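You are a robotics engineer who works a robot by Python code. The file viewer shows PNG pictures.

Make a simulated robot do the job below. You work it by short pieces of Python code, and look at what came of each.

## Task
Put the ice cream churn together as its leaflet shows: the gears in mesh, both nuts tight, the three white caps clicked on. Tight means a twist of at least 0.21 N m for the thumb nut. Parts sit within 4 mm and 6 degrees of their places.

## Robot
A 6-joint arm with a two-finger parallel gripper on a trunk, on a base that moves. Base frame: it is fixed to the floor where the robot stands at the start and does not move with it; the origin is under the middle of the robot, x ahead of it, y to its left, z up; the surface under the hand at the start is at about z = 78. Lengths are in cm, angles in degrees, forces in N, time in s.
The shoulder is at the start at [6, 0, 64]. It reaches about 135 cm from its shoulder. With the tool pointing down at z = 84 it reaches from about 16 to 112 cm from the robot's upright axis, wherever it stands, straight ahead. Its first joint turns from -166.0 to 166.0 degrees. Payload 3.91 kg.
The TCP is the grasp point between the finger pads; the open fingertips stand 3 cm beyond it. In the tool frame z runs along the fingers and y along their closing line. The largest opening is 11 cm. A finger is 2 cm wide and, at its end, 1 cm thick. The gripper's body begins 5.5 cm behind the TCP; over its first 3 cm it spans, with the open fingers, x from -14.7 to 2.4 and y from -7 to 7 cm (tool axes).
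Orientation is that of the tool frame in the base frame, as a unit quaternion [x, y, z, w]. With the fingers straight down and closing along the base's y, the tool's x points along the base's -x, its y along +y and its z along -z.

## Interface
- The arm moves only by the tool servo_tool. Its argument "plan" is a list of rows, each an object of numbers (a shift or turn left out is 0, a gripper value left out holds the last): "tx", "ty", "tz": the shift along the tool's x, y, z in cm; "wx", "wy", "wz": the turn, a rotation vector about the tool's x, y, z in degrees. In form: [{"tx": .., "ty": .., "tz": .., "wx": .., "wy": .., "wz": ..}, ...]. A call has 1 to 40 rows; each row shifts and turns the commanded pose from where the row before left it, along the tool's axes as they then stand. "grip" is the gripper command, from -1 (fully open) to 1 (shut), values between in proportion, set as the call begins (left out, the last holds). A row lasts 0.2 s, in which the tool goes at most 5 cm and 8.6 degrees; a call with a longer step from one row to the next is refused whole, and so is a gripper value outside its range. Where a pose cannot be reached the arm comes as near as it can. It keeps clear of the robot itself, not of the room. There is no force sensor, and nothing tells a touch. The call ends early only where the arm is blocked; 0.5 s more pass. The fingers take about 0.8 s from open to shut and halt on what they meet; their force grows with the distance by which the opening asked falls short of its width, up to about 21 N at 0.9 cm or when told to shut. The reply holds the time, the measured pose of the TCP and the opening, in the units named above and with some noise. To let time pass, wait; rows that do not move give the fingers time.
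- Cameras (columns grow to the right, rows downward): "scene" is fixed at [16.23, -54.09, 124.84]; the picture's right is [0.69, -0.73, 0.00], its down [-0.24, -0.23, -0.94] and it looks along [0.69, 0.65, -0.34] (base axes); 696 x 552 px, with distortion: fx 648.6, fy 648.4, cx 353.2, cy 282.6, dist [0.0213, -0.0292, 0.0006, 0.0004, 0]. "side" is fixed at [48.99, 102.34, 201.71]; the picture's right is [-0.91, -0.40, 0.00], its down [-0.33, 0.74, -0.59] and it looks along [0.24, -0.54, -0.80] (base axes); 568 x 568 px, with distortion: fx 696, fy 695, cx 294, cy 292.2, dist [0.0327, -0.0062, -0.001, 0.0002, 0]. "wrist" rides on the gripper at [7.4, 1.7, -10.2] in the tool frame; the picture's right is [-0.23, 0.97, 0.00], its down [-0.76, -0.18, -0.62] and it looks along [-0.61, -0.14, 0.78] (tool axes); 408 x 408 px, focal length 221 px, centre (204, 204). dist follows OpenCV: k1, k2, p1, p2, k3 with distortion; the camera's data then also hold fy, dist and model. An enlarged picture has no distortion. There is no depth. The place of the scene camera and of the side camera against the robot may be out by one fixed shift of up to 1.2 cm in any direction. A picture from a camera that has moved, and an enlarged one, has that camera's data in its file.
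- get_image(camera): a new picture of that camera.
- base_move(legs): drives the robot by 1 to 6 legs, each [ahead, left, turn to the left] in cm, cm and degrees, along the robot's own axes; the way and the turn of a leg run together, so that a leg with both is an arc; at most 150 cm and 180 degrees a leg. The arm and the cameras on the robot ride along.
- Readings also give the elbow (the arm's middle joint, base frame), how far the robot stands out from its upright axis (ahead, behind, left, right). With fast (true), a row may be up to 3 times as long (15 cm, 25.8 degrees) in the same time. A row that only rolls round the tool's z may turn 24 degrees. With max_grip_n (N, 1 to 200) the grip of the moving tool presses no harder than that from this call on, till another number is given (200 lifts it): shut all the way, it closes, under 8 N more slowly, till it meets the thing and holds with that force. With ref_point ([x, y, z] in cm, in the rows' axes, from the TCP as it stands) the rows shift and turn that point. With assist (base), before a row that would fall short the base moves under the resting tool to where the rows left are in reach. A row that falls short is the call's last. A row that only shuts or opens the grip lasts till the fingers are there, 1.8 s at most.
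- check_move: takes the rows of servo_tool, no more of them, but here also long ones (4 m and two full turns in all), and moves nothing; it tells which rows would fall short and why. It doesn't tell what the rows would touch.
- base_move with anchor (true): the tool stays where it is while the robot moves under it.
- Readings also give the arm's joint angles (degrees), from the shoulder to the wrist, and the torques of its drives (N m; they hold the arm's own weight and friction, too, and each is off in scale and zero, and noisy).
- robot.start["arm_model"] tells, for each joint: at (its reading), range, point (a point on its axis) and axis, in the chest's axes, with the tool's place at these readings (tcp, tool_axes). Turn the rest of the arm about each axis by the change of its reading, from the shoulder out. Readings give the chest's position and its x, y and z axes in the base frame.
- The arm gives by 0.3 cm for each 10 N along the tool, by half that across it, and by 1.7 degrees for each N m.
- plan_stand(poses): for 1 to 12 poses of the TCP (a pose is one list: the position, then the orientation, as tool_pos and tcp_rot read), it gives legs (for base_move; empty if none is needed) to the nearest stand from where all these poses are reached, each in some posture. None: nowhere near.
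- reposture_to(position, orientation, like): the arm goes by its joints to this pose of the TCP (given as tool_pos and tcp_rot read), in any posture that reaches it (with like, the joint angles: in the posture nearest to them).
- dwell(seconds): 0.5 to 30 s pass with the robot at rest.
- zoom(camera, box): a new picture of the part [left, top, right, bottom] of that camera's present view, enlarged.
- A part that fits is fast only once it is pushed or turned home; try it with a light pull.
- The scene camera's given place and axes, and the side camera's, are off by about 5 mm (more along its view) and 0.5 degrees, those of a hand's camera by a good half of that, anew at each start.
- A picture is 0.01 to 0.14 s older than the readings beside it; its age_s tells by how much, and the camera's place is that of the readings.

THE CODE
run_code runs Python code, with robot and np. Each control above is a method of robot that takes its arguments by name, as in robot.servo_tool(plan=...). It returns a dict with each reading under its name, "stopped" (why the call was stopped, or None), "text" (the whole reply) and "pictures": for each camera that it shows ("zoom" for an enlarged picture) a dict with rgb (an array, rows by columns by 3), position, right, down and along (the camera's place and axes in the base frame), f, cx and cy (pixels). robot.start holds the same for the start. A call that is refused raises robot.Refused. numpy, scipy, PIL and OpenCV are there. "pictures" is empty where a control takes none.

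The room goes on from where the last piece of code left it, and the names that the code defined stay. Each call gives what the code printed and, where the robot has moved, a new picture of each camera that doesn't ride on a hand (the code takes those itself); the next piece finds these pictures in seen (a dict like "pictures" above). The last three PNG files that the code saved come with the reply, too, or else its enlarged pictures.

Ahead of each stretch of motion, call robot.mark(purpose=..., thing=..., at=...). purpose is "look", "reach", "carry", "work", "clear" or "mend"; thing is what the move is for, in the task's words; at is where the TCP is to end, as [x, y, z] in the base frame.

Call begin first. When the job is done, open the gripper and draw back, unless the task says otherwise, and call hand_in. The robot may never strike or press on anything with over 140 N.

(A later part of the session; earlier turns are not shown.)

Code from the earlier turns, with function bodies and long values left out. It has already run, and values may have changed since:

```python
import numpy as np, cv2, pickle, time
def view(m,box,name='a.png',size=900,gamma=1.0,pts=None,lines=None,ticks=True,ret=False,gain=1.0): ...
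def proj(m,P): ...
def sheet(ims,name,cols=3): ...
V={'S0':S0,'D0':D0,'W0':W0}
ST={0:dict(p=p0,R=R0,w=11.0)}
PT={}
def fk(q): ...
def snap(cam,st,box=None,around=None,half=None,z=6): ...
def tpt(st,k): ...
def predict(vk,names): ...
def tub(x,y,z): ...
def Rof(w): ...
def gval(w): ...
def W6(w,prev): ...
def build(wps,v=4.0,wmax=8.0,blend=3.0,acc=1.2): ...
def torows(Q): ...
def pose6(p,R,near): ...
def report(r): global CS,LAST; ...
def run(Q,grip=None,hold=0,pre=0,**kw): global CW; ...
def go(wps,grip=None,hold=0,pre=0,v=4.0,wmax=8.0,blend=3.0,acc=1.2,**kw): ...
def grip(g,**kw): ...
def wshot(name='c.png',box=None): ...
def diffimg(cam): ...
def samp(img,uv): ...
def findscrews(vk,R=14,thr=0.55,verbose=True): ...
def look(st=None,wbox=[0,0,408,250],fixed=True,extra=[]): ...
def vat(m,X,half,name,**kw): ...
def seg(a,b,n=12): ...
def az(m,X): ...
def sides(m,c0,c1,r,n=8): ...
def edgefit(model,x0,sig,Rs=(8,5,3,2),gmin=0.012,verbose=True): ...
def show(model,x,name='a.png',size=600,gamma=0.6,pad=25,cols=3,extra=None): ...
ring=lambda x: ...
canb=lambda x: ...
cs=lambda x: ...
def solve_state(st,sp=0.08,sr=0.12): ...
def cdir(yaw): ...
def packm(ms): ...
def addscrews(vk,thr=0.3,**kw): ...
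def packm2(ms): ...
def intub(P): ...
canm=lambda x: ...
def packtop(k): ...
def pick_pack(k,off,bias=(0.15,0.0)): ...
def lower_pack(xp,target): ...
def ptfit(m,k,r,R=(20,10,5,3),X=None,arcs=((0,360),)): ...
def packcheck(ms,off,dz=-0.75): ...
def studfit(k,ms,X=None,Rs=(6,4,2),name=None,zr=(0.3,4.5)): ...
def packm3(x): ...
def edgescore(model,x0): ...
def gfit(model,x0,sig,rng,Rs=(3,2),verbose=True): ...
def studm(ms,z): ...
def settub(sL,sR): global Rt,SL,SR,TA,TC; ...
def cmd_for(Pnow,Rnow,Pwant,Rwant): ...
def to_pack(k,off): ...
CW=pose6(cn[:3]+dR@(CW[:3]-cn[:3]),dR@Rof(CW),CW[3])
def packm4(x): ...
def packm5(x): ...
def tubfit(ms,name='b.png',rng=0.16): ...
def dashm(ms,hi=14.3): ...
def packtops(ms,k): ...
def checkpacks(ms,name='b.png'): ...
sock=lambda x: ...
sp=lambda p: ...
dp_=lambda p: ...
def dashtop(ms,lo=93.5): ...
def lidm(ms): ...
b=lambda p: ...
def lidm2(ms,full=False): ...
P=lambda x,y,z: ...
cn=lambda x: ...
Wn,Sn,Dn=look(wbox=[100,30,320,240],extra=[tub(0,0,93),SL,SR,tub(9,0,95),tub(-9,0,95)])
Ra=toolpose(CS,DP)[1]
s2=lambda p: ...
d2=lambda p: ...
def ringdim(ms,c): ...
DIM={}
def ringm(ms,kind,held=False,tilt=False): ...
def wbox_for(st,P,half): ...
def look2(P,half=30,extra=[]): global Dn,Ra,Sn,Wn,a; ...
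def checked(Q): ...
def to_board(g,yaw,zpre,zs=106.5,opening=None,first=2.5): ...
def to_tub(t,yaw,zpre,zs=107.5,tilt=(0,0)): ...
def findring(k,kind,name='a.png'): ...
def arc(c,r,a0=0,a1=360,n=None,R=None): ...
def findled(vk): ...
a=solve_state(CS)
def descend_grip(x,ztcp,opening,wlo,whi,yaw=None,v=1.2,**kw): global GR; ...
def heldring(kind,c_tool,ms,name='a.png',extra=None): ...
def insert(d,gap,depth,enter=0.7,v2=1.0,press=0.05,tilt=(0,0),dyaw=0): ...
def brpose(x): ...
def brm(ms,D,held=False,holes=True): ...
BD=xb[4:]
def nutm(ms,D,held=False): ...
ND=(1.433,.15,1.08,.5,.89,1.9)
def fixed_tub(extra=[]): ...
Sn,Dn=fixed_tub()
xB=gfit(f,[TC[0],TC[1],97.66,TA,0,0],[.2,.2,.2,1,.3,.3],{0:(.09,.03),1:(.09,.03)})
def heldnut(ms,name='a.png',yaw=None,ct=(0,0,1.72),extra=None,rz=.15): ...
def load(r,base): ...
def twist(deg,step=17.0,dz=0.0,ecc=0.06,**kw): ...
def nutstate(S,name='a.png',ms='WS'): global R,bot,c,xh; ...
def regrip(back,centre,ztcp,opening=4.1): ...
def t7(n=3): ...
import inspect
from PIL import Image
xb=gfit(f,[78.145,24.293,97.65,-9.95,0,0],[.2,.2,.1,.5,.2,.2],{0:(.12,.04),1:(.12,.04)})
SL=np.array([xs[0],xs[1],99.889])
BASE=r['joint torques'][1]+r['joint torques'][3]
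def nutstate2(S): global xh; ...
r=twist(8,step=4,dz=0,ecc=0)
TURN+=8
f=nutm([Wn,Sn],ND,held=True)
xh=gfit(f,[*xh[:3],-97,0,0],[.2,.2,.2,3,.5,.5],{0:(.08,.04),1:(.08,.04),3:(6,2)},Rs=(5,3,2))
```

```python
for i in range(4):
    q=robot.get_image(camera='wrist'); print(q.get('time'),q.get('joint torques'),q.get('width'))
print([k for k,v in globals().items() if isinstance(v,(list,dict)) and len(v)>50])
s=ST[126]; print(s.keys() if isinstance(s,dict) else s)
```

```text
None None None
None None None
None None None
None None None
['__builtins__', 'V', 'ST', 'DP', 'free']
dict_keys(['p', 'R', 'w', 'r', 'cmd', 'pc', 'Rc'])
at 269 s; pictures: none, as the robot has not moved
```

```python
print(robot.get_image(camera='wrist')['text'][:600])
T=[]
for k in sorted(ST):
    r=ST[k].get('r')
    if r and 'joint torques' in r: T.append((k,r['joint torques'][6],r['joint angles'][6],r['width'],r['joint torques'][1]+r['joint torques'][3],r['time']))
T=np.array(T); 
for t in T[T[:,0]>=84]: print(t)
fr=T[(T[:,0]<=96)|((T[:,0]>=104)&(T[:,0]<=123))]
print(fr[:,1].mean(),fr[:,1].std(),len(fr))
dq=np.r_[0,np.diff(T[:,2])]
m=((T[:,0]<=96)|((T[:,0]>=104)&(T[:,0]<=123)))
print('after + turn',T[m&(dq>5),1].mean(),(m&(dq>5)).sum(),'after - turn',T[m&(dq<-5),1].mean(),(m&(dq<-5)).sum(),'still',T[m&(abs(dq)<1),1].mean())
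```

```text
taken
[ 84.     0.06 165.9    4.15 -35.66 187.5 ]
[  85.      0.06 -149.1     4.15  -35.1   191.  ]
[  86.      0.04 -149.1     2.88  -35.36  191.6 ]
[ 87.     0.07 166.3    2.88 -31.84 195.3 ]
[ 88.     0.23 166.1    4.08 -35.27 195.9 ]
[  89.      0.12 -149.2     4.08  -35.85  199.3 ]
[  90.      0.08 -149.1     2.84  -36.19  199.9 ]
[ 91.     0.12  75.9    2.84 -33.14 202.9 ]
[ 92.     0.09 105.8    2.84 -35.81 204.3 ]
[ 93.     0.15 136.1    2.84 -34.99 205.8 ]
[ 94.     0.07 166.     2.84 -36.16 207.2 ]
[ 95.    -0.01 166.     4.11 -35.8  207.7 ]
[  96.      0.09 -104.3     4.11  -35.3   210.8 ]
[  97.      0.01 -104.3     2.81  -35.3   211.3 ]
[ 98.     0.11 -43.8    2.81 -39.01 212.9 ]
[ 99.     0.06 -19.     2.81 -39.18 214.  ]
[100.     0.07   6.1    2.81 -39.3  215.  ]
[101.     0.34  30.4    2.81 -41.18 216.  ]
[102.     0.46  40.1    2.82 -45.38 218.9 ]
[103.     0.39  45.9    2.87 -39.45 220.7 ]
[104.     0.07  46.6    4.27 -36.12 222.4 ]
[105.     0.06 -74.7    4.27 -66.61 226.8 ]
[106.     0.09 -74.9    4.27 -65.22 227.8 ]
[107.     0.17 -74.8    2.83 -66.47 228.3 ]
[108.     0.04 -44.3    2.83 -41.99 234.1 ]
[109.    -0.03 -44.     2.83 -42.35 235.4 ]
[110.     0.05 -44.     2.84 -33.14 236.2 ]
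[111.     0.05 165.6    2.83 -35.77 239.4 ]
[112.     0.1  165.6    4.13 -41.64 239.9 ]
[ 113.      0.08 -149.5     4.13  -41.09  243.4 ]
[ 114.      0.13 -149.      2.9   -40.7   243.9 ]
[115.     0.04 165.9    2.89 -40.45 247.6 ]
[116.     0.   165.9    4.09 -41.01 248.1 ]
[ 117.     -0.16 -149.4     4.09  -40.92  251.7 ]
[ 118.     -0.04 -149.2     2.87  -40.82  252.2 ]
[119.    -0.09 165.6    2.86 -42.78 256.  ]
[120.     0.08 165.9    4.13 -41.15 256.7 ]
[ 121.      0.   -149.5     4.13  -40.56  260.2 ]
[ 122.      0.1  -149.4     2.88  -41.22  260.7 ]
[123.    -0.06  66.2    2.88 -37.91 263.8 ]
[124.     0.17 103.7    2.88 -37.89 265.8 ]
[125.     0.25 118.6    2.84 -37.93 267.2 ]
[126.     0.18 126.4    2.85 -38.47 268.  ]
0.06250000000000001 0.06480574421113162 116
after + turn 0.045 22 after - turn 0.07944444444444444 18 still 0.06432432432432432
at 269 s; pictures: none, as the robot has not moved
```

```python
ks=[k for k in V if isinstance(k,str) and k[0]=='W' and k[1:].isdigit() and int(k[1:])>=97]; print(ks)
ims=[view(V[k],[1020,820,1460,1260],size=600,gamma=0.6,ret=True) for k in ks if k in('W101','W102','W103','W124','W125','W126')]
sheet(ims,'a.png',3)
```

```text
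['W101', 'W102', 'W103', 'W105', 'W108', 'W110', 'W111', 'W119', 'W123', 'W124', 'W125', 'W126']
at 269 s; pictures: a.png
```

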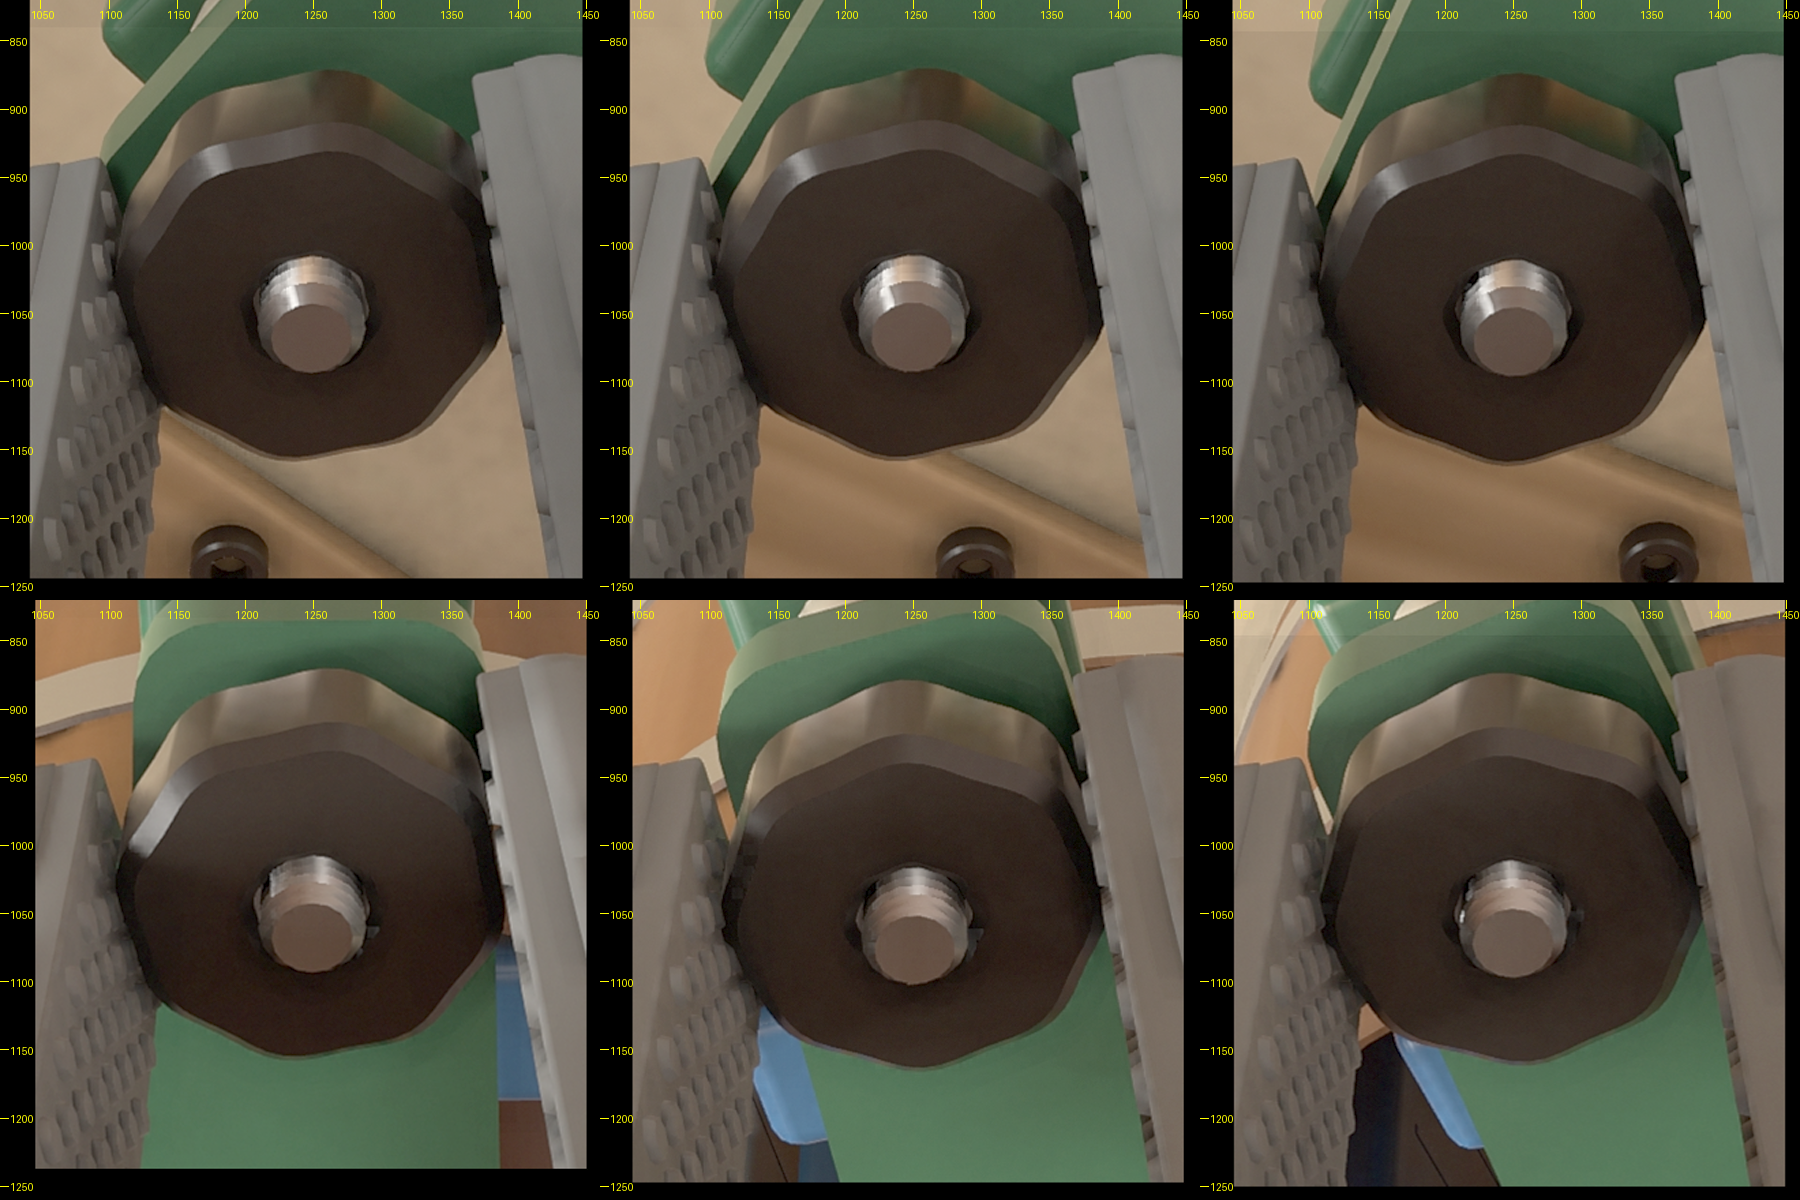

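```python
tt=[]
for k in range(3):
    r=twist(2.5,step=1.3,dz=0,ecc=0); TURN+=2.5; tt.append(r['joint torques'][6])
print(tt,np.mean(tt)-0.0625)
look2([SL,SL-[0,0,2]],half=30)
f=nutm([Wn,Sn],ND,held=True)
xh=gfit(f,[*xh[:3],-97,0,0],[.2,.2,.2,3,.5,.5],{0:(.08,.04),1:(.08,.04),3:(6,2)},Rs=(5,3,2)); show(f,xh,'a.png',size=600,pad=60)
print('in tool',Ra.T@(xh[:3]-a[:3]),'yaw in tool',round(xh[3]-a[3],1))
```

```text
st 127 t 269.9 cmd [  80.31   36.6   101.33 -113.5 ] read-cmd [-0.   -0.16 -0.15  0.91  0.08  0.28] w 2.86 stopped None
   q [-15.6, -5.4, 0.0, 101.9, -0.2, 83.6, 128.6] tau [1.34, -19.66, 0.02, -19.02, -0.67, 0.67, 0.35]
st 128 t 270.6 cmd [  80.31   36.6   101.33 -116.  ] read-cmd [-0.   -0.17 -0.16  0.93  0.08  0.28] w 2.86 stopped None
   q [-15.6, -5.3, 0.0, 101.8, -0.1, 83.6, 130.9] tau [1.47, -17.91, 0.41, -19.76, -0.33, 0.13, 0.47]
st 129 t 271.4 cmd [  80.31   36.6   101.33 -118.5 ] read-cmd [-0.01 -0.18 -0.16  0.76  0.36  0.05] w 2.86 stopped None
   q [-15.6, -5.5, 0.0, 102.0, -0.1, 83.3, 133.6] tau [0.93, -20.23, -0.01, -20.02, -0.66, -0.07, 0.5]
[0.35, 0.47, 0.5] 0.37749999999999995
wrist-cmd [ 0.11 -0.34 -0.16  0.81  0.38  0.11]
S129 {}
D129 {'led': [3.0, 3.0], 'sB': [2.5, 2.2], 'sC': [3.0, 2.4], 'sD': [3.1, 2.3]}
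actual [  80.22   36.42  101.11 -117.7     0.05   -0.1 ] actual-cmd [-0.09 -0.19 -0.22  0.8   0.35  0.05]
gfit [  80.2     36.406   99.519 -102.848    0.037    0.038] score 0.47
in tool [-0.021 -0.012  1.588] yaw in tool 14.9
at 271 s; pictures: scene, side, a.png
```

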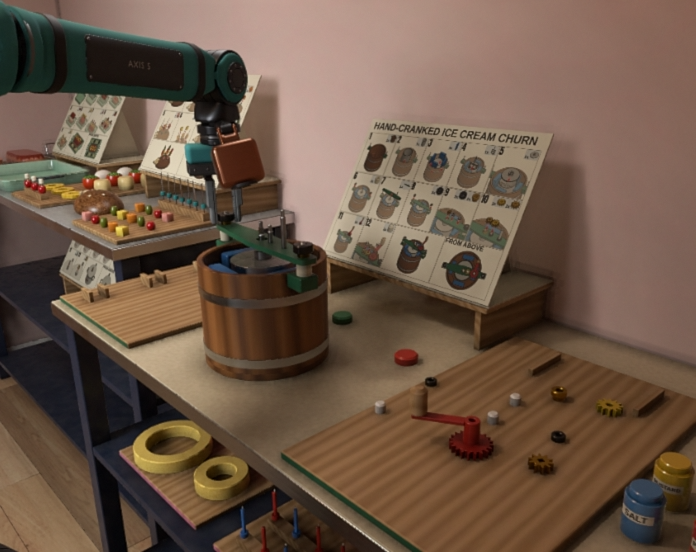

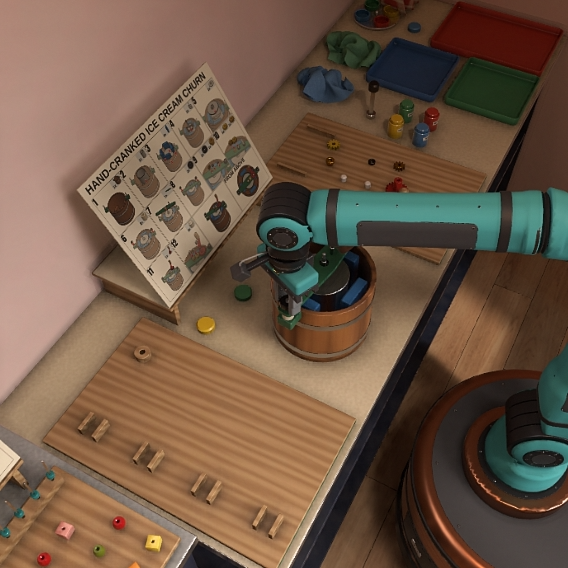

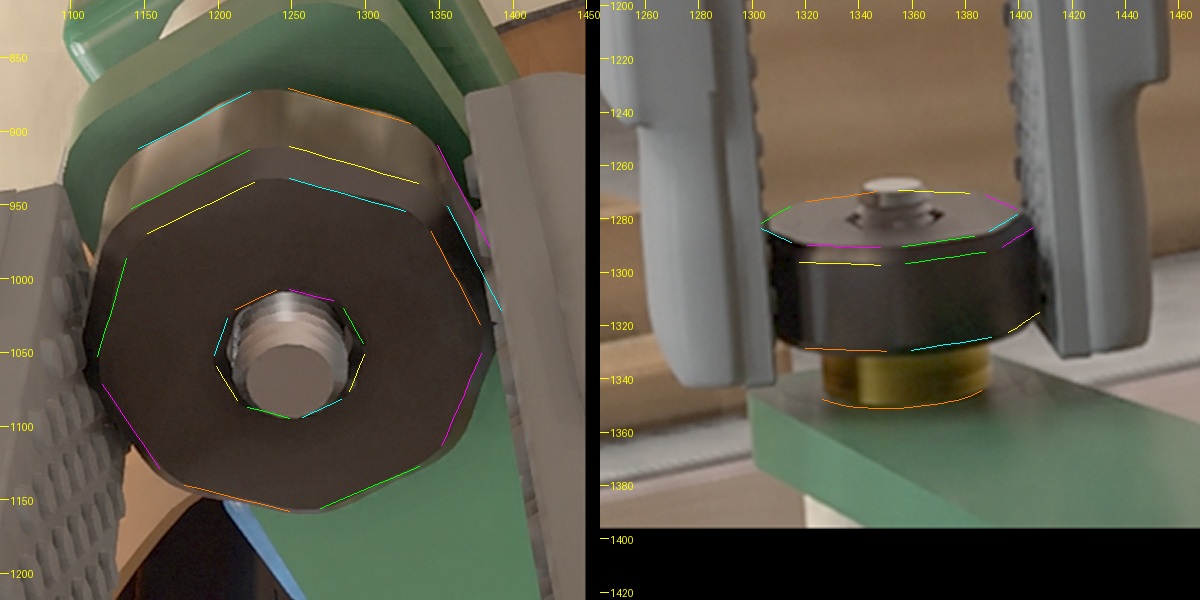

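```python
for box,nm in (([400,175,535,255],'a.png'),([325,215,420,285],'b.png'),([385,230,505,305],'c.png')):
    p=robot.zoom(camera='scene',box=box)['pictures']['zoom']['rgb']; p=(255*(p/255.)**0.7).astype(np.uint8)
    s=1400/p.shape[1]; Image.fromarray(p).resize((1400,int(p.shape[0]*s)),Image.LANCZOS).save(nm)
```

```text
at 271 s; pictures: a.png, b.png, c.png
```

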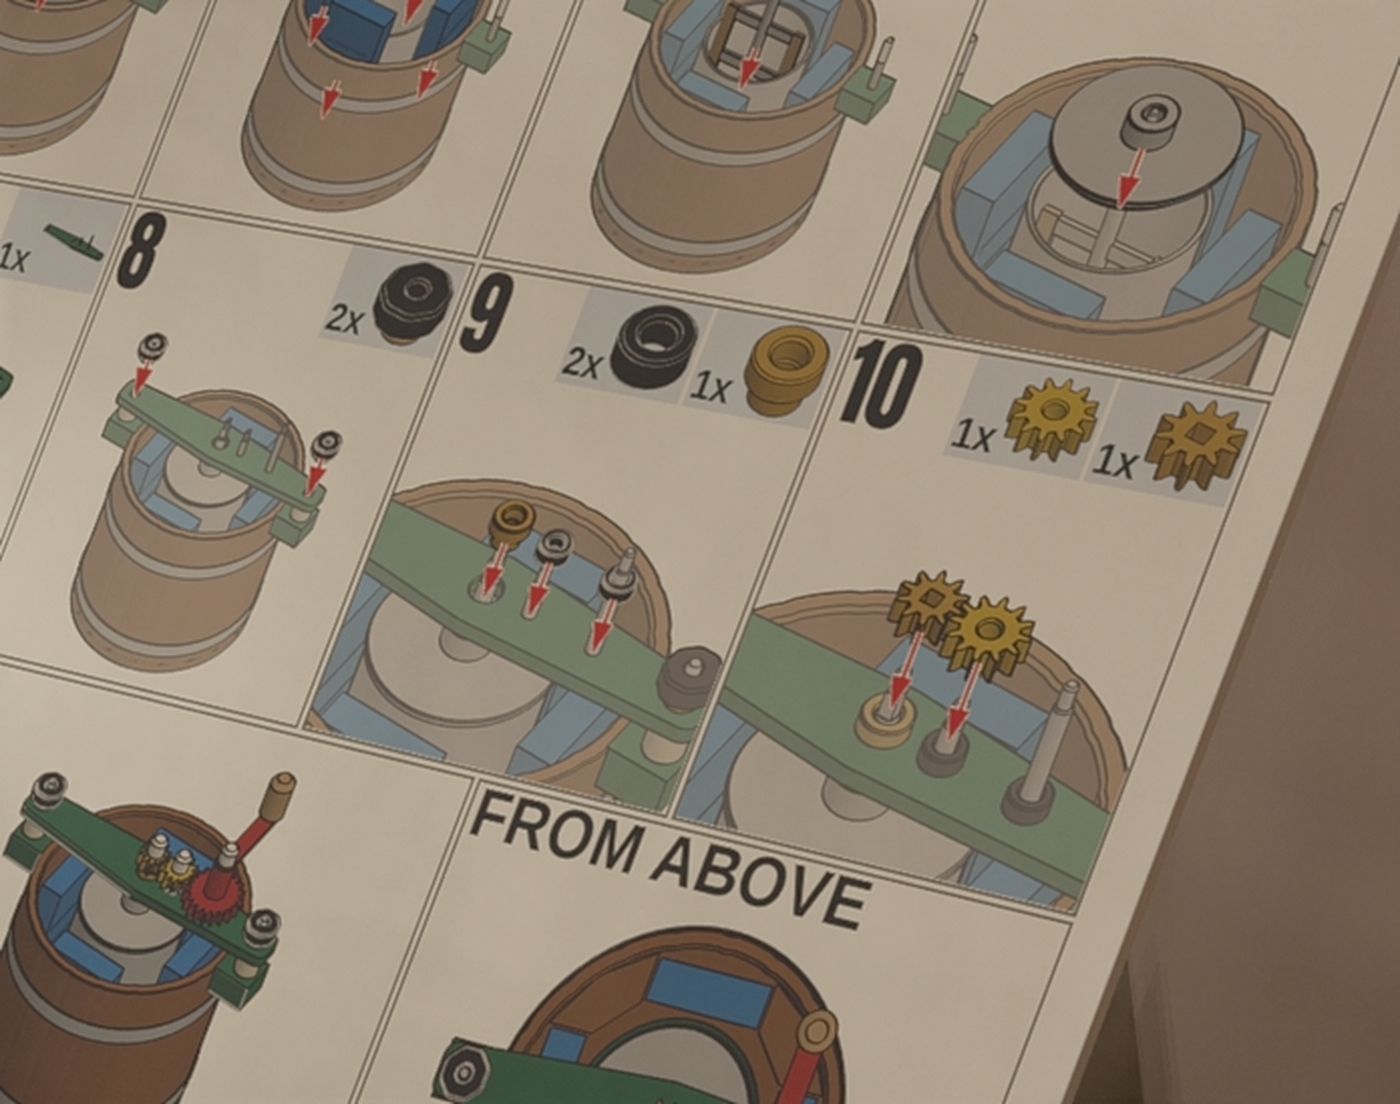

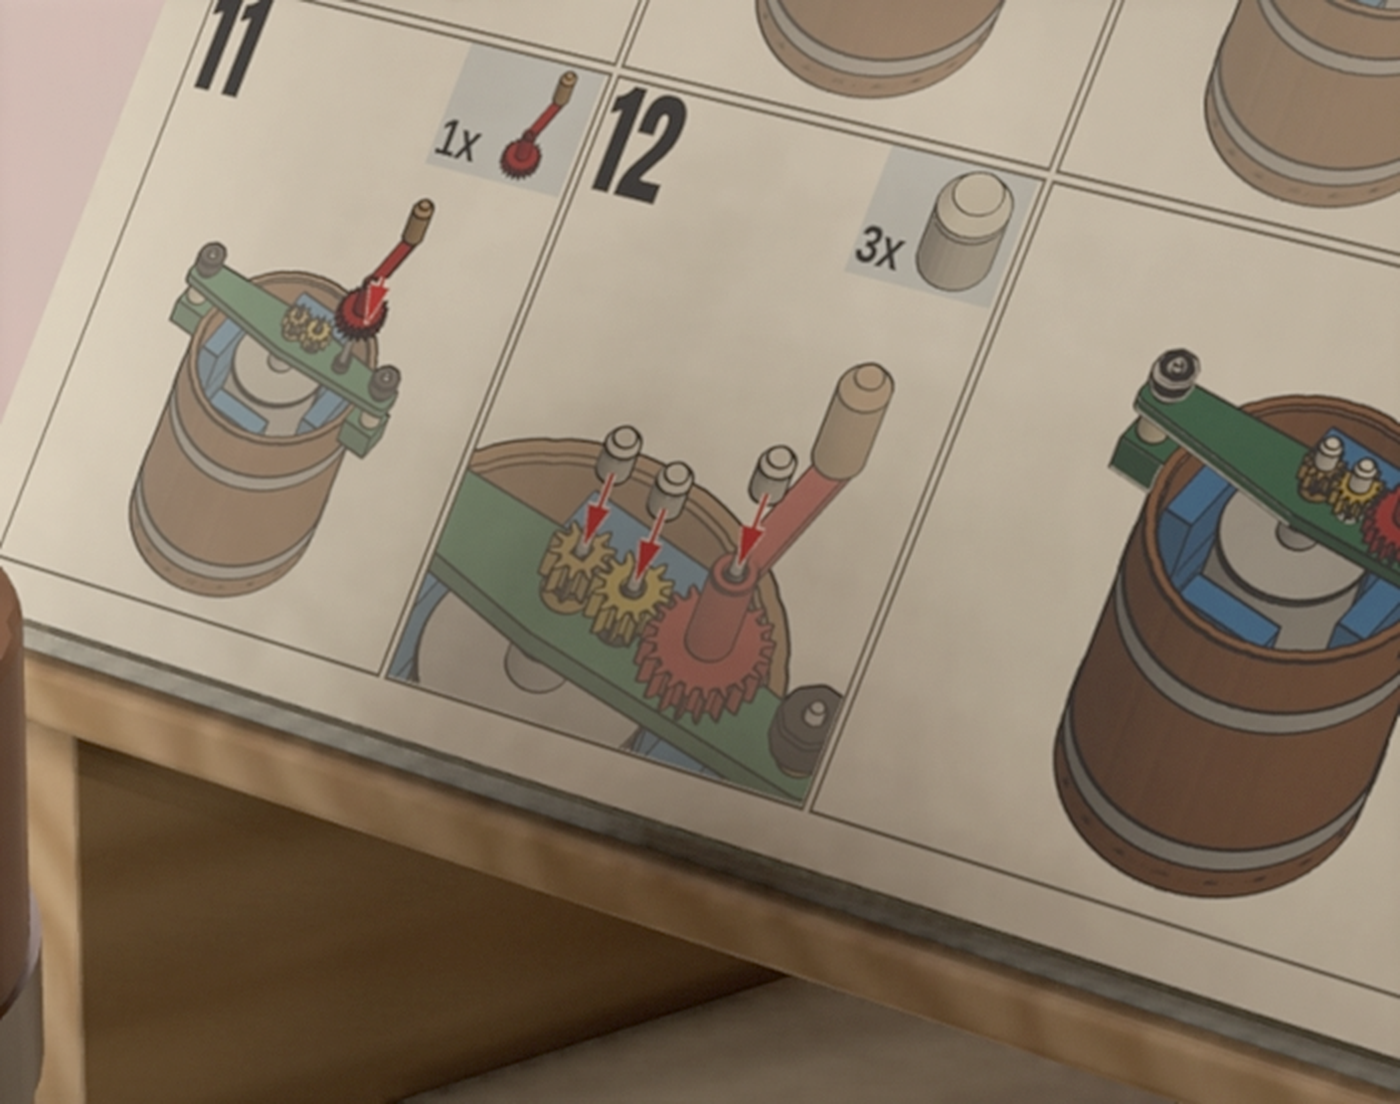

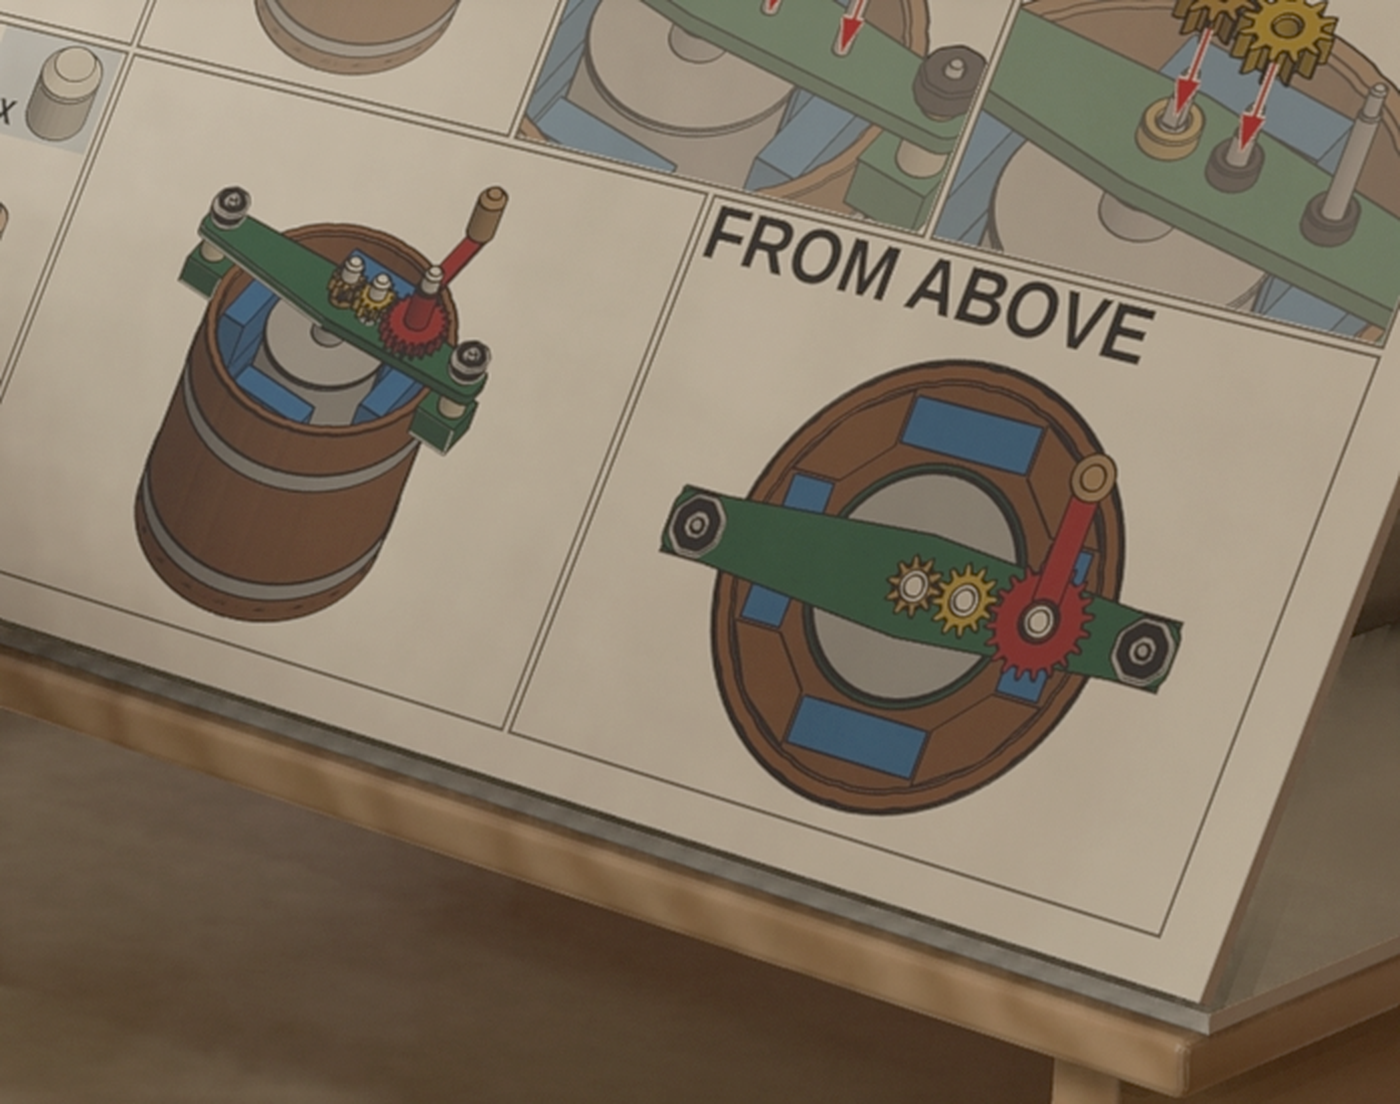

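```python
robot.mark(purpose='clear',thing='second thumb nut',at=[80.25,36.4,105.0])
grip(gval(3.8))
g=DIM['bush'][:3]
robot.mark(purpose='reach',thing='brass bush',at=[float(g[0]),float(g[1]),82.98])
x0,y0=CW[0],CW[1]
Q=build([((x0,y0,106.0,CW[3],0,0),2.2),((x0+2.0,y0-6,106.8,-120,0,0),4.0),((86.3,12,104.0,-122,0,0),4.5),((g[0]-.1,g[1]+.1,89.0,-125,0,0),4.5),((g[0]-.1,g[1]+.1,84.9,-125,0,0),2.2)],v=4.5,wmax=8.2,blend=2.0)
print(len(Q)); r=run(checked(Q))
xr=findring('bush','bush'); print(xr,a)
```

```text
st 130 t 271.9 cmd [  80.31   36.6   101.33 -118.5 ] read-cmd [-0.05 -0.22 -0.25  0.35  0.34  0.31] w 3.88 stopped None
   q [-15.6, -5.3, 0.0, 101.9, -0.1, 83.3, 134.1] tau [0.85, -21.55, 0.58, -20.52, -0.39, 0.12, 0.05]
21
st 131 t 277.0 cmd [  93.98  -19.35   84.9  -125.  ] read-cmd [-0.08 -0.27 -0.22  0.28  0.36  0.06] w 3.88 stopped None
   q [32.4, 19.3, 0.0, 89.1, 0.3, 71.7, 92.5] tau [0.43, -44.72, -0.06, -20.5, -0.34, 0.17, 0.12]
wrist-cmd [ 0.18 -0.28 -0.41  0.32  0.54  0.07]
S131 {}
D131 {}
actual [  93.97  -19.62   84.62 -124.7     0.43    0.06] actual-cmd [-0.01 -0.27 -0.28  0.3   0.43  0.06]
gfit [ 94.113 -19.434  80.654] score 0.43
vs start [ 0.022  0.016 -0.006]
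[ 94.113 -19.434  80.654] [  93.972  -19.623   84.624 -124.703    0.429    0.063]
at 277 s; pictures: scene, side, a.png
```

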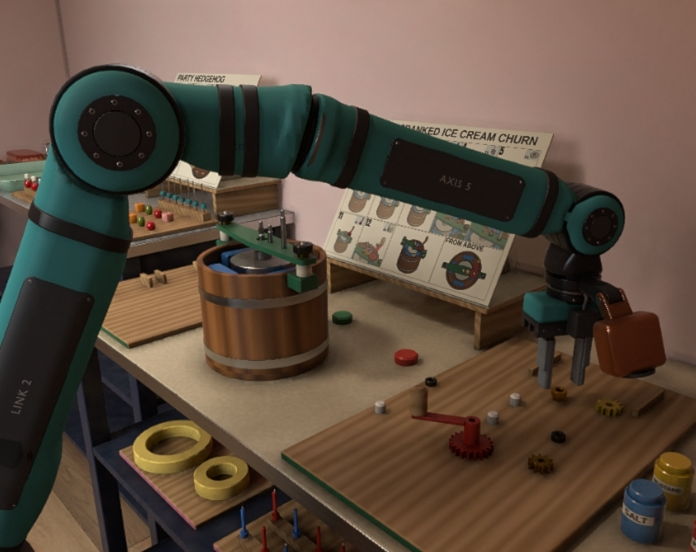

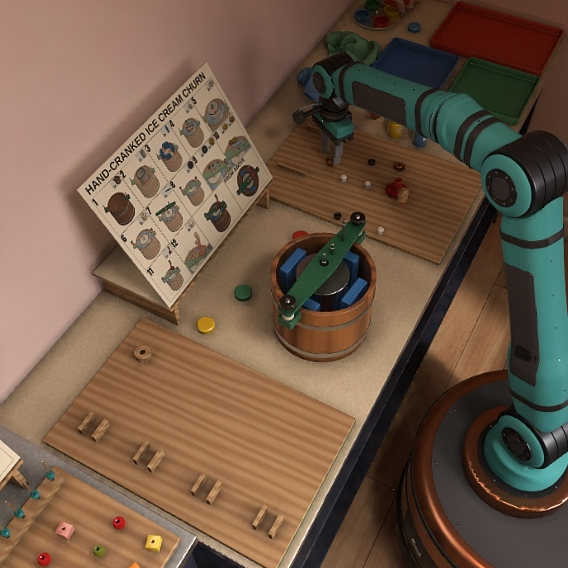

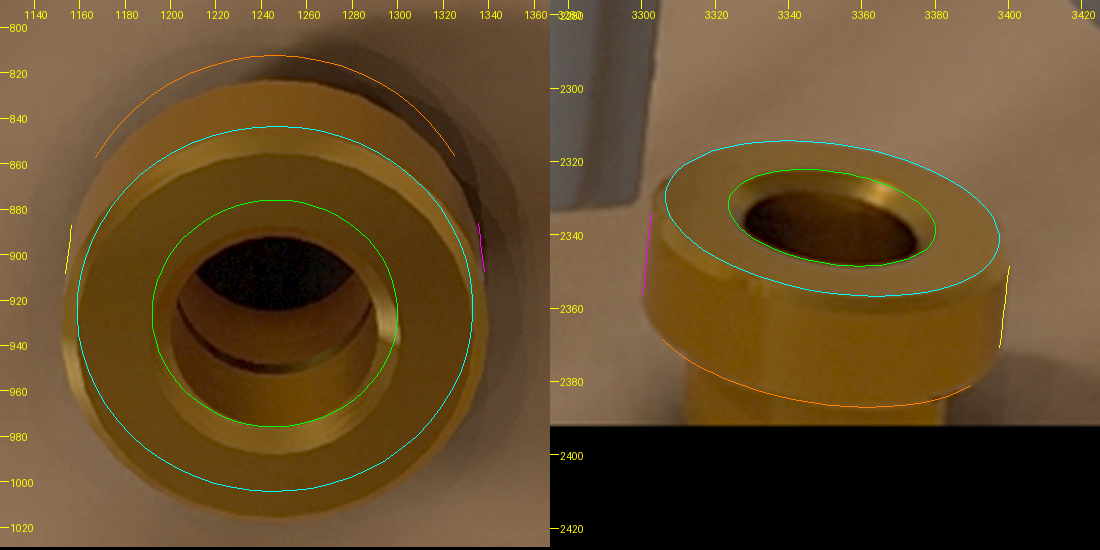

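```python
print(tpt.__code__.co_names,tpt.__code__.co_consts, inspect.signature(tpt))
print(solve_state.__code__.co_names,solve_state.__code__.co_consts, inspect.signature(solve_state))
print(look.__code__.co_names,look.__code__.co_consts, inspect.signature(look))
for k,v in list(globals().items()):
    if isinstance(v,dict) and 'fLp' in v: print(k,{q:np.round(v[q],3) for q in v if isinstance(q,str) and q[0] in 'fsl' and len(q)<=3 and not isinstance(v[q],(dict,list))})
w=LAST['width']; 
def fingerlines(p,R,w):
    L=[]
    for s in (1,-1):
        c=[p+R@np.array([x,s*y,3.0]) for x,y in ((1,w/2),(1,w/2+1),(-1,w/2+1),(-1,w/2),(1,w/2))]
        L.append(np.array(c))
        for x,y in ((1,w/2),(1,w/2+1),(-1,w/2+1),(-1,w/2)): L.append(np.array([p+R@np.array([x,s*y,z]) for z in (3,0.5)]))
    return L
Sx=snap('scene',CS,around=[a[:3],a[:3]-[0,0,5]],half=40)
c=proj(Sx,a[:3]-[0,0,2.5]); view(Sx,[c[0]-200,c[1]-160,c[0]+200,c[1]+160],'a.png',size=1100,gamma=0.6,lines=[proj(Sx,l) for l in fingerlines(a[:3],Ra,w)])
```

```text
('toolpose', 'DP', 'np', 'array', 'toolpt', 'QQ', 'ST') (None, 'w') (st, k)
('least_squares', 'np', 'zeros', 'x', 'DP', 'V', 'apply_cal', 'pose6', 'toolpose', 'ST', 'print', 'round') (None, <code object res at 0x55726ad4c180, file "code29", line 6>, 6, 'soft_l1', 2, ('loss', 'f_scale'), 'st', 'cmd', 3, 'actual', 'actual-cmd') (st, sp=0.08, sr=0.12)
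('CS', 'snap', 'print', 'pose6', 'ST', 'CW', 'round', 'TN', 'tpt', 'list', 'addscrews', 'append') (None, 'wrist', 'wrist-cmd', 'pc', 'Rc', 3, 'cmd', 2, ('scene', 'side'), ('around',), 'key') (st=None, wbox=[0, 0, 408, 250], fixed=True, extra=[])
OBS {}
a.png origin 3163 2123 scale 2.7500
at 277 s; pictures: a.png
```

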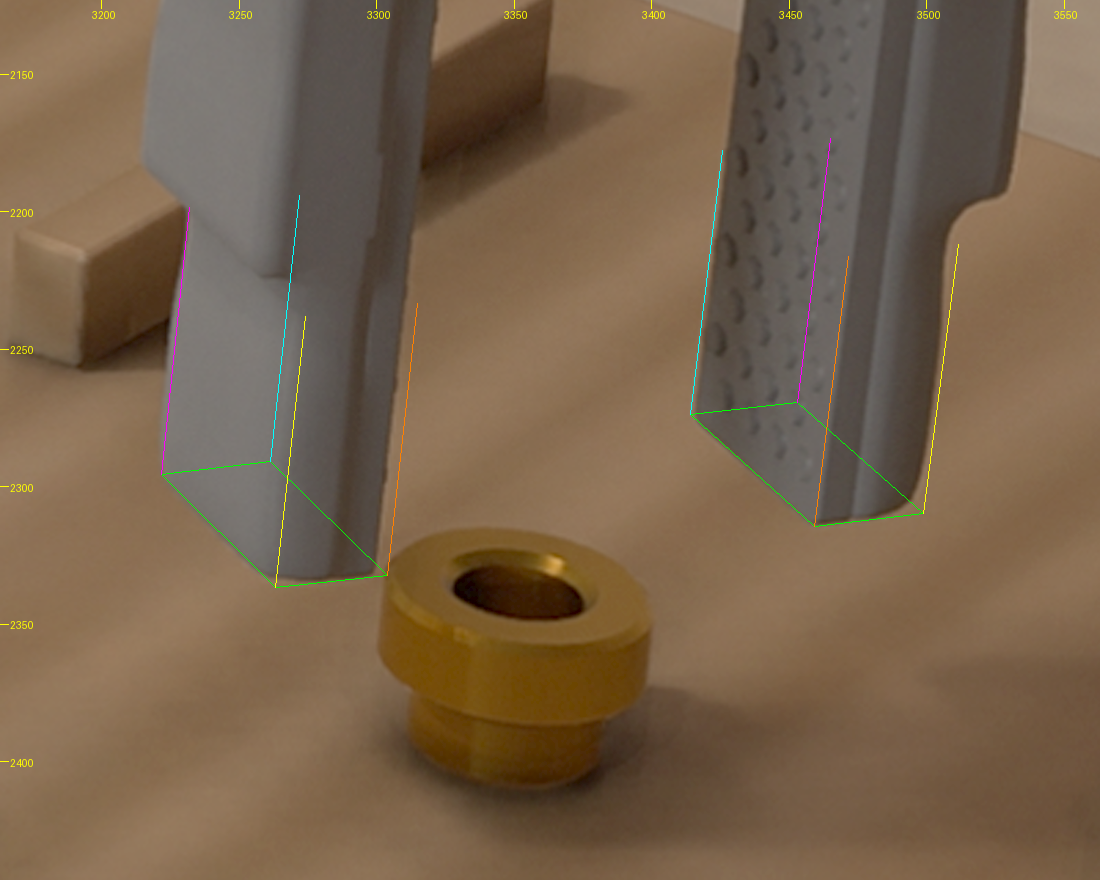

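```python
def withw(f,n):
    """adds 3 parameters: shift of the hand (and its camera)"""
    def g(x):
        d=np.array(x[n:n+3]); return [(m,L-d if m['cam']=='wrist' else L) for m,L in f(x[:n])]
    return g
def fitW(f,x0,sig,ms,name='a.png',rng=None,size=550,pad=40,wr=0.2):
    """static model f seen by the fixed cameras and the wrist; corrects a"""
    global a
    n=len(x0); fx=lambda x:[(m,L) for m,L in f(x) if m['cam']!='wrist']; x=gfit(fx,x0,sig,rng or {0:(.15,.03),1:(.15,.03)},verbose=False)
    fw=withw(lambda y:[(m,L) for m,L in f(x) if m['cam']=='wrist'],0)
    d=gfit(fw,[0,0,0],[.1,.1,.03],{0:(wr,.04),1:(wr,.04)},verbose=False)
    g=withw(f,n); y=edgefit(g,[*x,*d],[*sig,.1,.1,.04],Rs=(3,2),verbose=False); show(g,y,name,size=size,pad=pad)
    a=a.copy(); a[:3]+=y[n:]; print('part',y[:n].round(3),'hand shift',y[n:].round(3),'a',a.round(2),'a-cmd',(a-CW).round(2)); return y[:n],y[n:]
def findring2(k,kind,name='a.png'):
    g=DIM[k][:3] if k in DIM else PT[k]
    look2([g,g-[0,0,1.7]],half=40)
    return fitW(ringm([Wn,Sn],kind),list(g),[.2,.2,.02],None,name)[0]
xr=findring2('bush','bush')
St,Dt=fixed_tub()
def fitbridge(name='b.png',ms=None):
    global xB,P0,P1,P2,RB
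    f=brm(ms or [St,Dt],BD); xB=gfit(f,xB,[.2,.2,.05,.5,.1,.1],{0:(.16,.04),1:(.16,.04),3:(.6,.3)}); show(f,xB,name,size=900,pad=30,cols=2)
    c,RB=brpose(xB); P0=c; P1=c+RB@[0,-2.75,BD[3]]; P2=c+RB@[0,-6.75,BD[4]]; print(P0,P1,P2)
xB=xb.copy(); fitbridge()
f=dashtop([St,Dt],lo=97.7); xd=gfit(f,[78.2,24.385,100.51,0,0],[.2,.2,.1,.3,.3],{0:(.16,.04),1:(.16,.04)}); show(f,xd,'c.png',size=600,pad=30)
```

```text
wrist-cmd [ 0.18 -0.28 -0.41  0.32  0.54  0.07]
S131 {}
D131 {}
actual [  93.97  -19.62   84.62 -124.7     0.43    0.06] actual-cmd [-0.01 -0.27 -0.28  0.3   0.43  0.06]
part [ 94.106 -19.442  80.658] hand shift [ 0.047  0.044 -0.146] a [  94.02  -19.58   84.48 -124.7     0.43    0.06] a-cmd [ 0.04 -0.23 -0.42  0.3   0.43  0.06]
gfit [78.172 24.276 97.638 -9.905 -0.058 -0.06 ] score 0.45
[78.172 24.276 97.638] [ 77.695  21.57  100.527] [ 77.004  17.632 103.517]
gfit [ 78.206  24.36  100.442   0.375  -0.157] score 0.62
at 277 s; pictures: a.png, b.png, c.png
```

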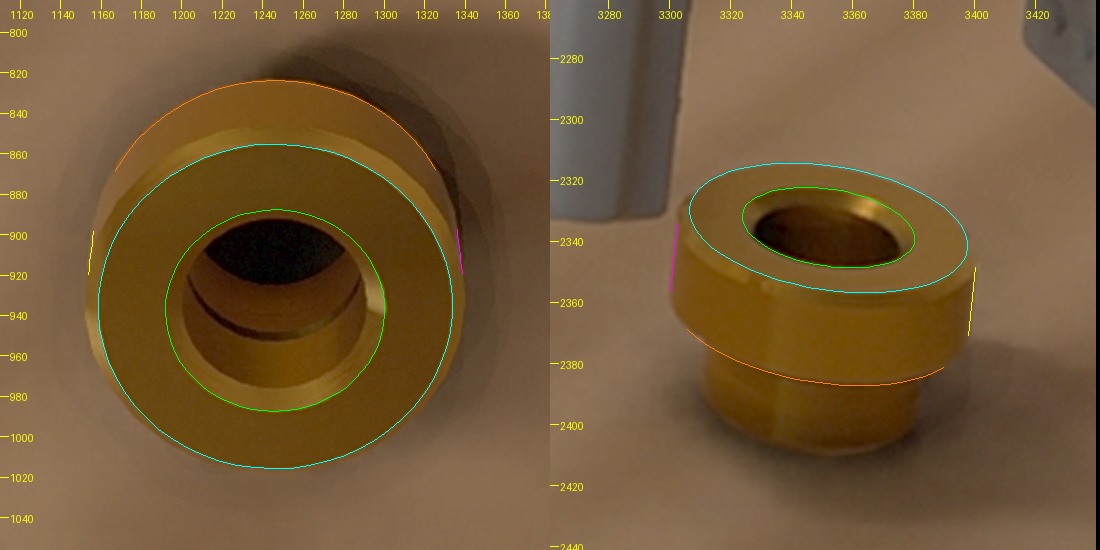

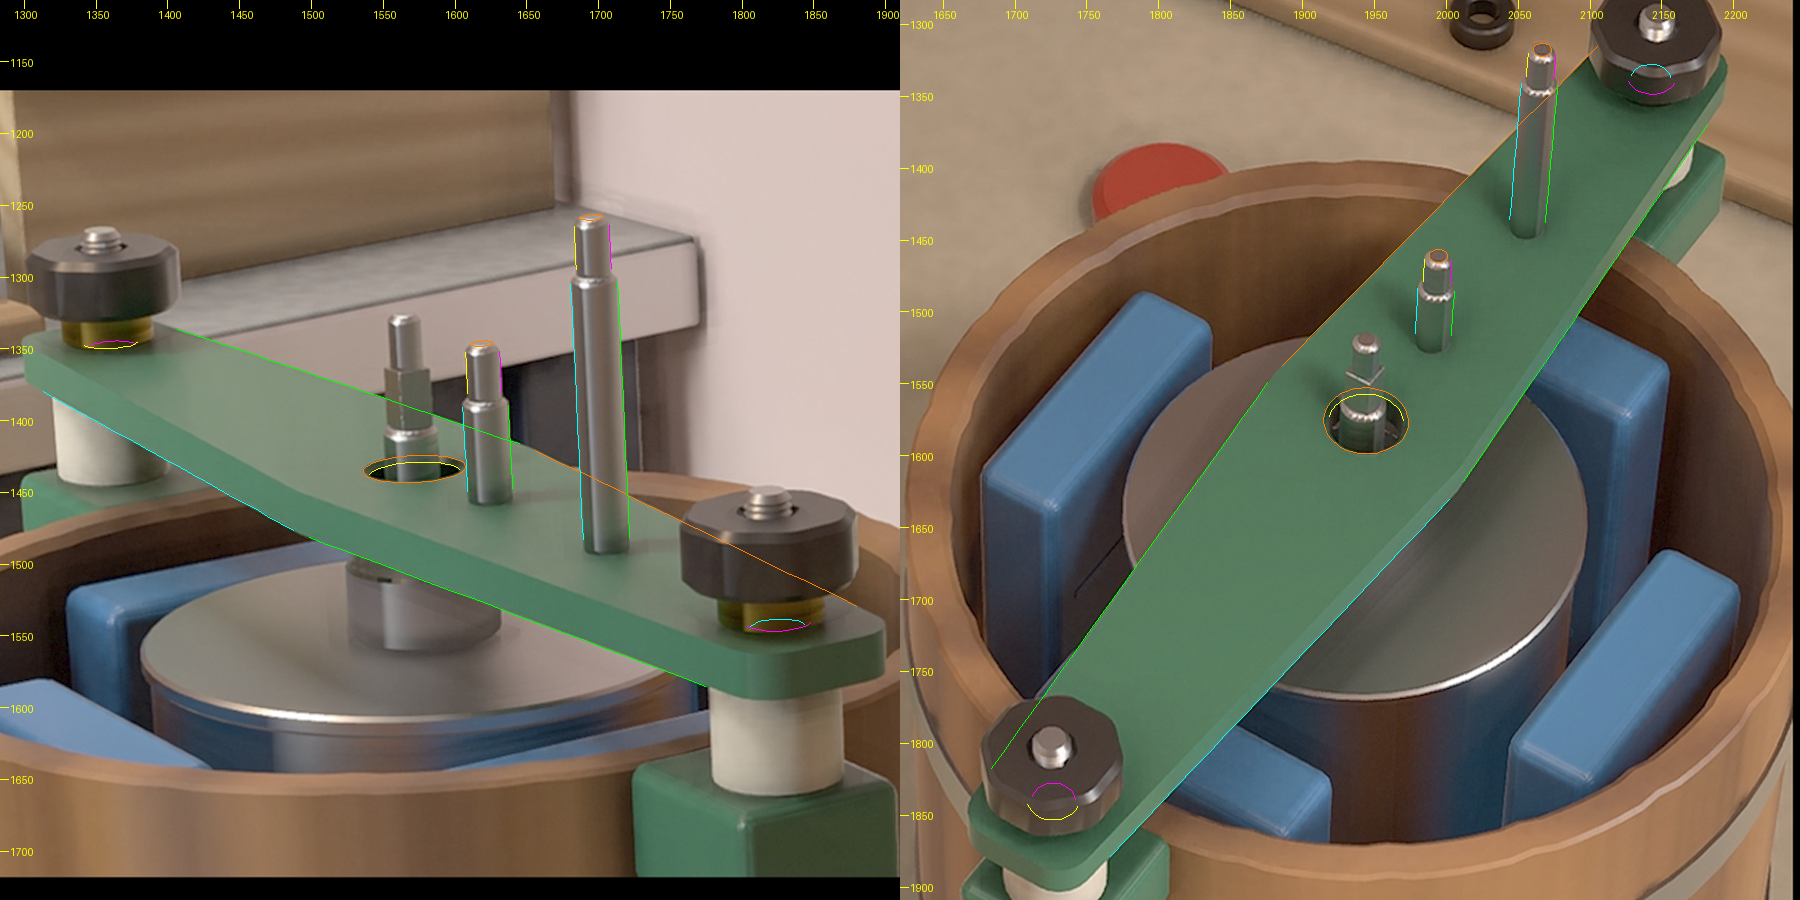

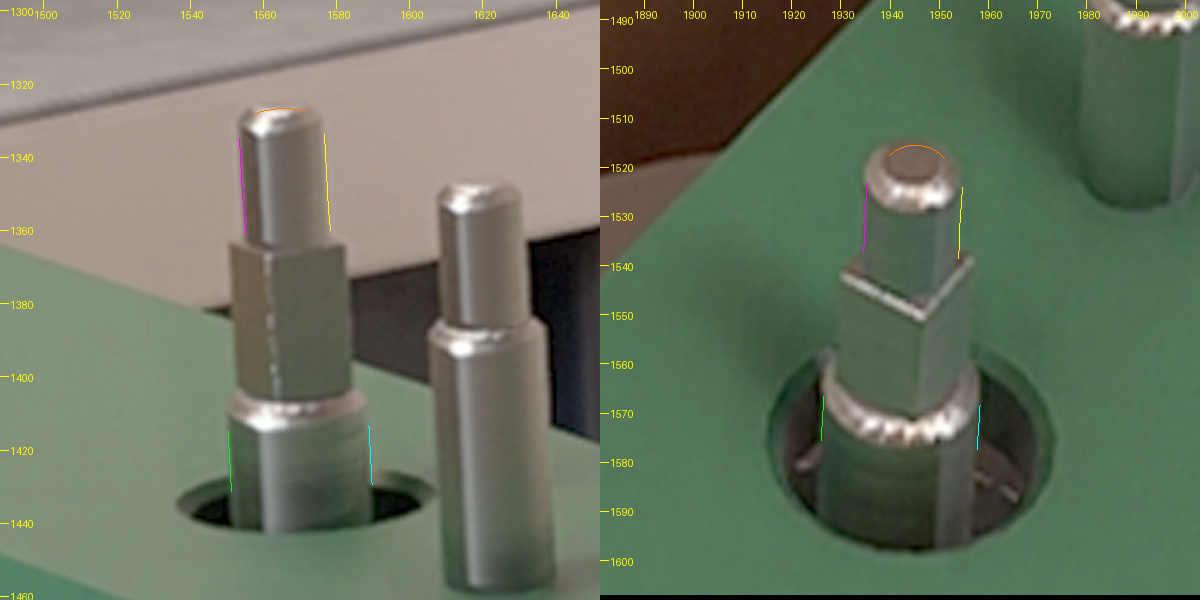

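```python
def withw(f,n):
    def g(x):
        d=np.array([x[n],x[n+1],0]); return [(m,L-d if m['cam']=='wrist' else L) for m,L in f(x[:n])]
    return g
def fitW(f,x0,sig,name='a.png',rng=None,size=550,pad=40,wr=0.2):
    global a
    n=len(x0); fx=lambda x:[(m,L) for m,L in f(x) if m['cam']!='wrist']; x=gfit(fx,x0,sig,rng or {0:(.15,.03),1:(.15,.03)},verbose=False)
    fw=withw(lambda y:[(m,L) for m,L in f(x) if m['cam']=='wrist'],0)
    d=gfit(fw,[0,0],[.1,.1],{0:(wr,.04),1:(wr,.04)},verbose=False)
    g=withw(f,n); y=edgefit(g,[*x,*d],[*sig,.1,.1],Rs=(3,2),verbose=False); show(g,y,name,size=size,pad=pad)
    a=a.copy(); a[:2]+=y[n:]; print('part',y[:n].round(3),'hand shift',y[n:].round(3),'a',a.round(2),'a-cmd',(a-CW).round(2)); return y[:n],y[n:]
def findring2(k,kind,name='a.png'):
    g=DIM[k][:3] if k in DIM else PT[k]
    look2([g,g-[0,0,1.7]],half=40)
    return fitW(ringm([Wn,Sn],kind),list(g),[.2,.2,.02],name)[0]
xr=findring2('bush','bush')
r=descend_grip(xr[:2],82.98,3.8,1.95,2.3)
robot.mark(purpose='carry',thing='brass bush',at=[float(P0[0]),float(P0[1]),100.8])
x0,y0=CW[0],CW[1]; T=(xd[0]+0.03,xd[1]+0.2); tl=(-.2,-.1)
Q=build([((x0,y0,87.5,CW[3],CW[4],CW[5]),2.5),((x0-4,y0+14,102.0,-125,*tl),4.5),((T[0]+5.5,12,108.5,-125,*tl),4.5),((*T,108.3,-125,*tl),4.5),((*T,105.1,-125,*tl),1.5)],v=4.5,wmax=8.2,blend=2.5)
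print(len(Q)); r=run(checked(Q))
BASE=r['joint torques'][1]+r['joint torques'][3]; print(BASE)
look2([P0,P0+[0,0,5],P2],half=40)
xh=heldring('bush',(0,0,2.32),[Wn,Sn]); 
vat(Wn,P0+[0,0,3],330,'b.png',gamma=0.6,lines=[proj(Wn,L) for m,L in brm([Wn],BD)(xB)])
```

```text
wrist-cmd [ 0.18 -0.28 -0.41  0.32  0.54  0.07]
S131 {}
D131 {}
actual [  93.97  -19.62   84.62 -124.7     0.43    0.06] actual-cmd [-0.01 -0.27 -0.28  0.3   0.43  0.06]
part [ 93.883 -19.54   80.784] hand shift [-0.169 -0.048] a [  93.8   -19.67   84.62 -124.7     0.43    0.06] a-cmd [-0.18 -0.32 -0.28  0.3   0.43  0.06]
st 132 t 278.0 cmd [  94.06  -19.22   83.26 -125.  ] read-cmd [-0.03 -0.22 -0.25  0.28  0.22  0.21] w 3.88 stopped None
   q [32.2, 19.6, 0.0, 90.4, -0.3, 69.8, 93.0] tau [-0.38, -45.46, 0.57, -20.29, -0.29, 0.06, 0.15]
st 133 t 278.5 cmd [  94.06  -19.22   83.26 -125.  ] read-cmd [-0.03 -0.22 -0.26  0.28  0.32  0.27] w 2.02 stopped None
   q [32.2, 19.6, 0.0, 90.4, -0.3, 69.9, 93.0] tau [-0.35, -43.21, 0.13, -20.77, -0.27, 0.06, 0.12]
19
st 134 t 283.1 cmd [  78.24   24.56  105.1  -125.  ] read-cmd [-0.18  0.06 -0.21  0.18  0.05  0.15] w 2.02 stopped None
   q [-3.2, -9.3, 0.0, 101.7, -0.2, 87.5, 128.2] tau [0.69, -15.47, 0.17, -21.24, -0.2, 0.1, -0.1]
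-36.71
wrist-cmd [ 0.07 -0.11 -0.27  0.29  0.1   0.04]
S134 {}
D134 {'led': [-2.3, -1.6], 'sA': [-2.5, -1.3], 'sB': [-2.5, -1.4], 'sC': [-2.3, -1.5], 'sD': [-2.2, -1.3]}
actual [  78.16   24.58  104.87 -124.77   -0.14    0.  ] actual-cmd [-0.08  0.02 -0.23  0.23  0.06  0.1 ]
gfit [ 78.128  24.539 102.599  -0.212   0.214] score 0.51
in tool [-0.048  0.001  2.274]
b.png origin 937 618 scale 1.3636
at 283 s; pictures: scene, side, a.png, b.png
```

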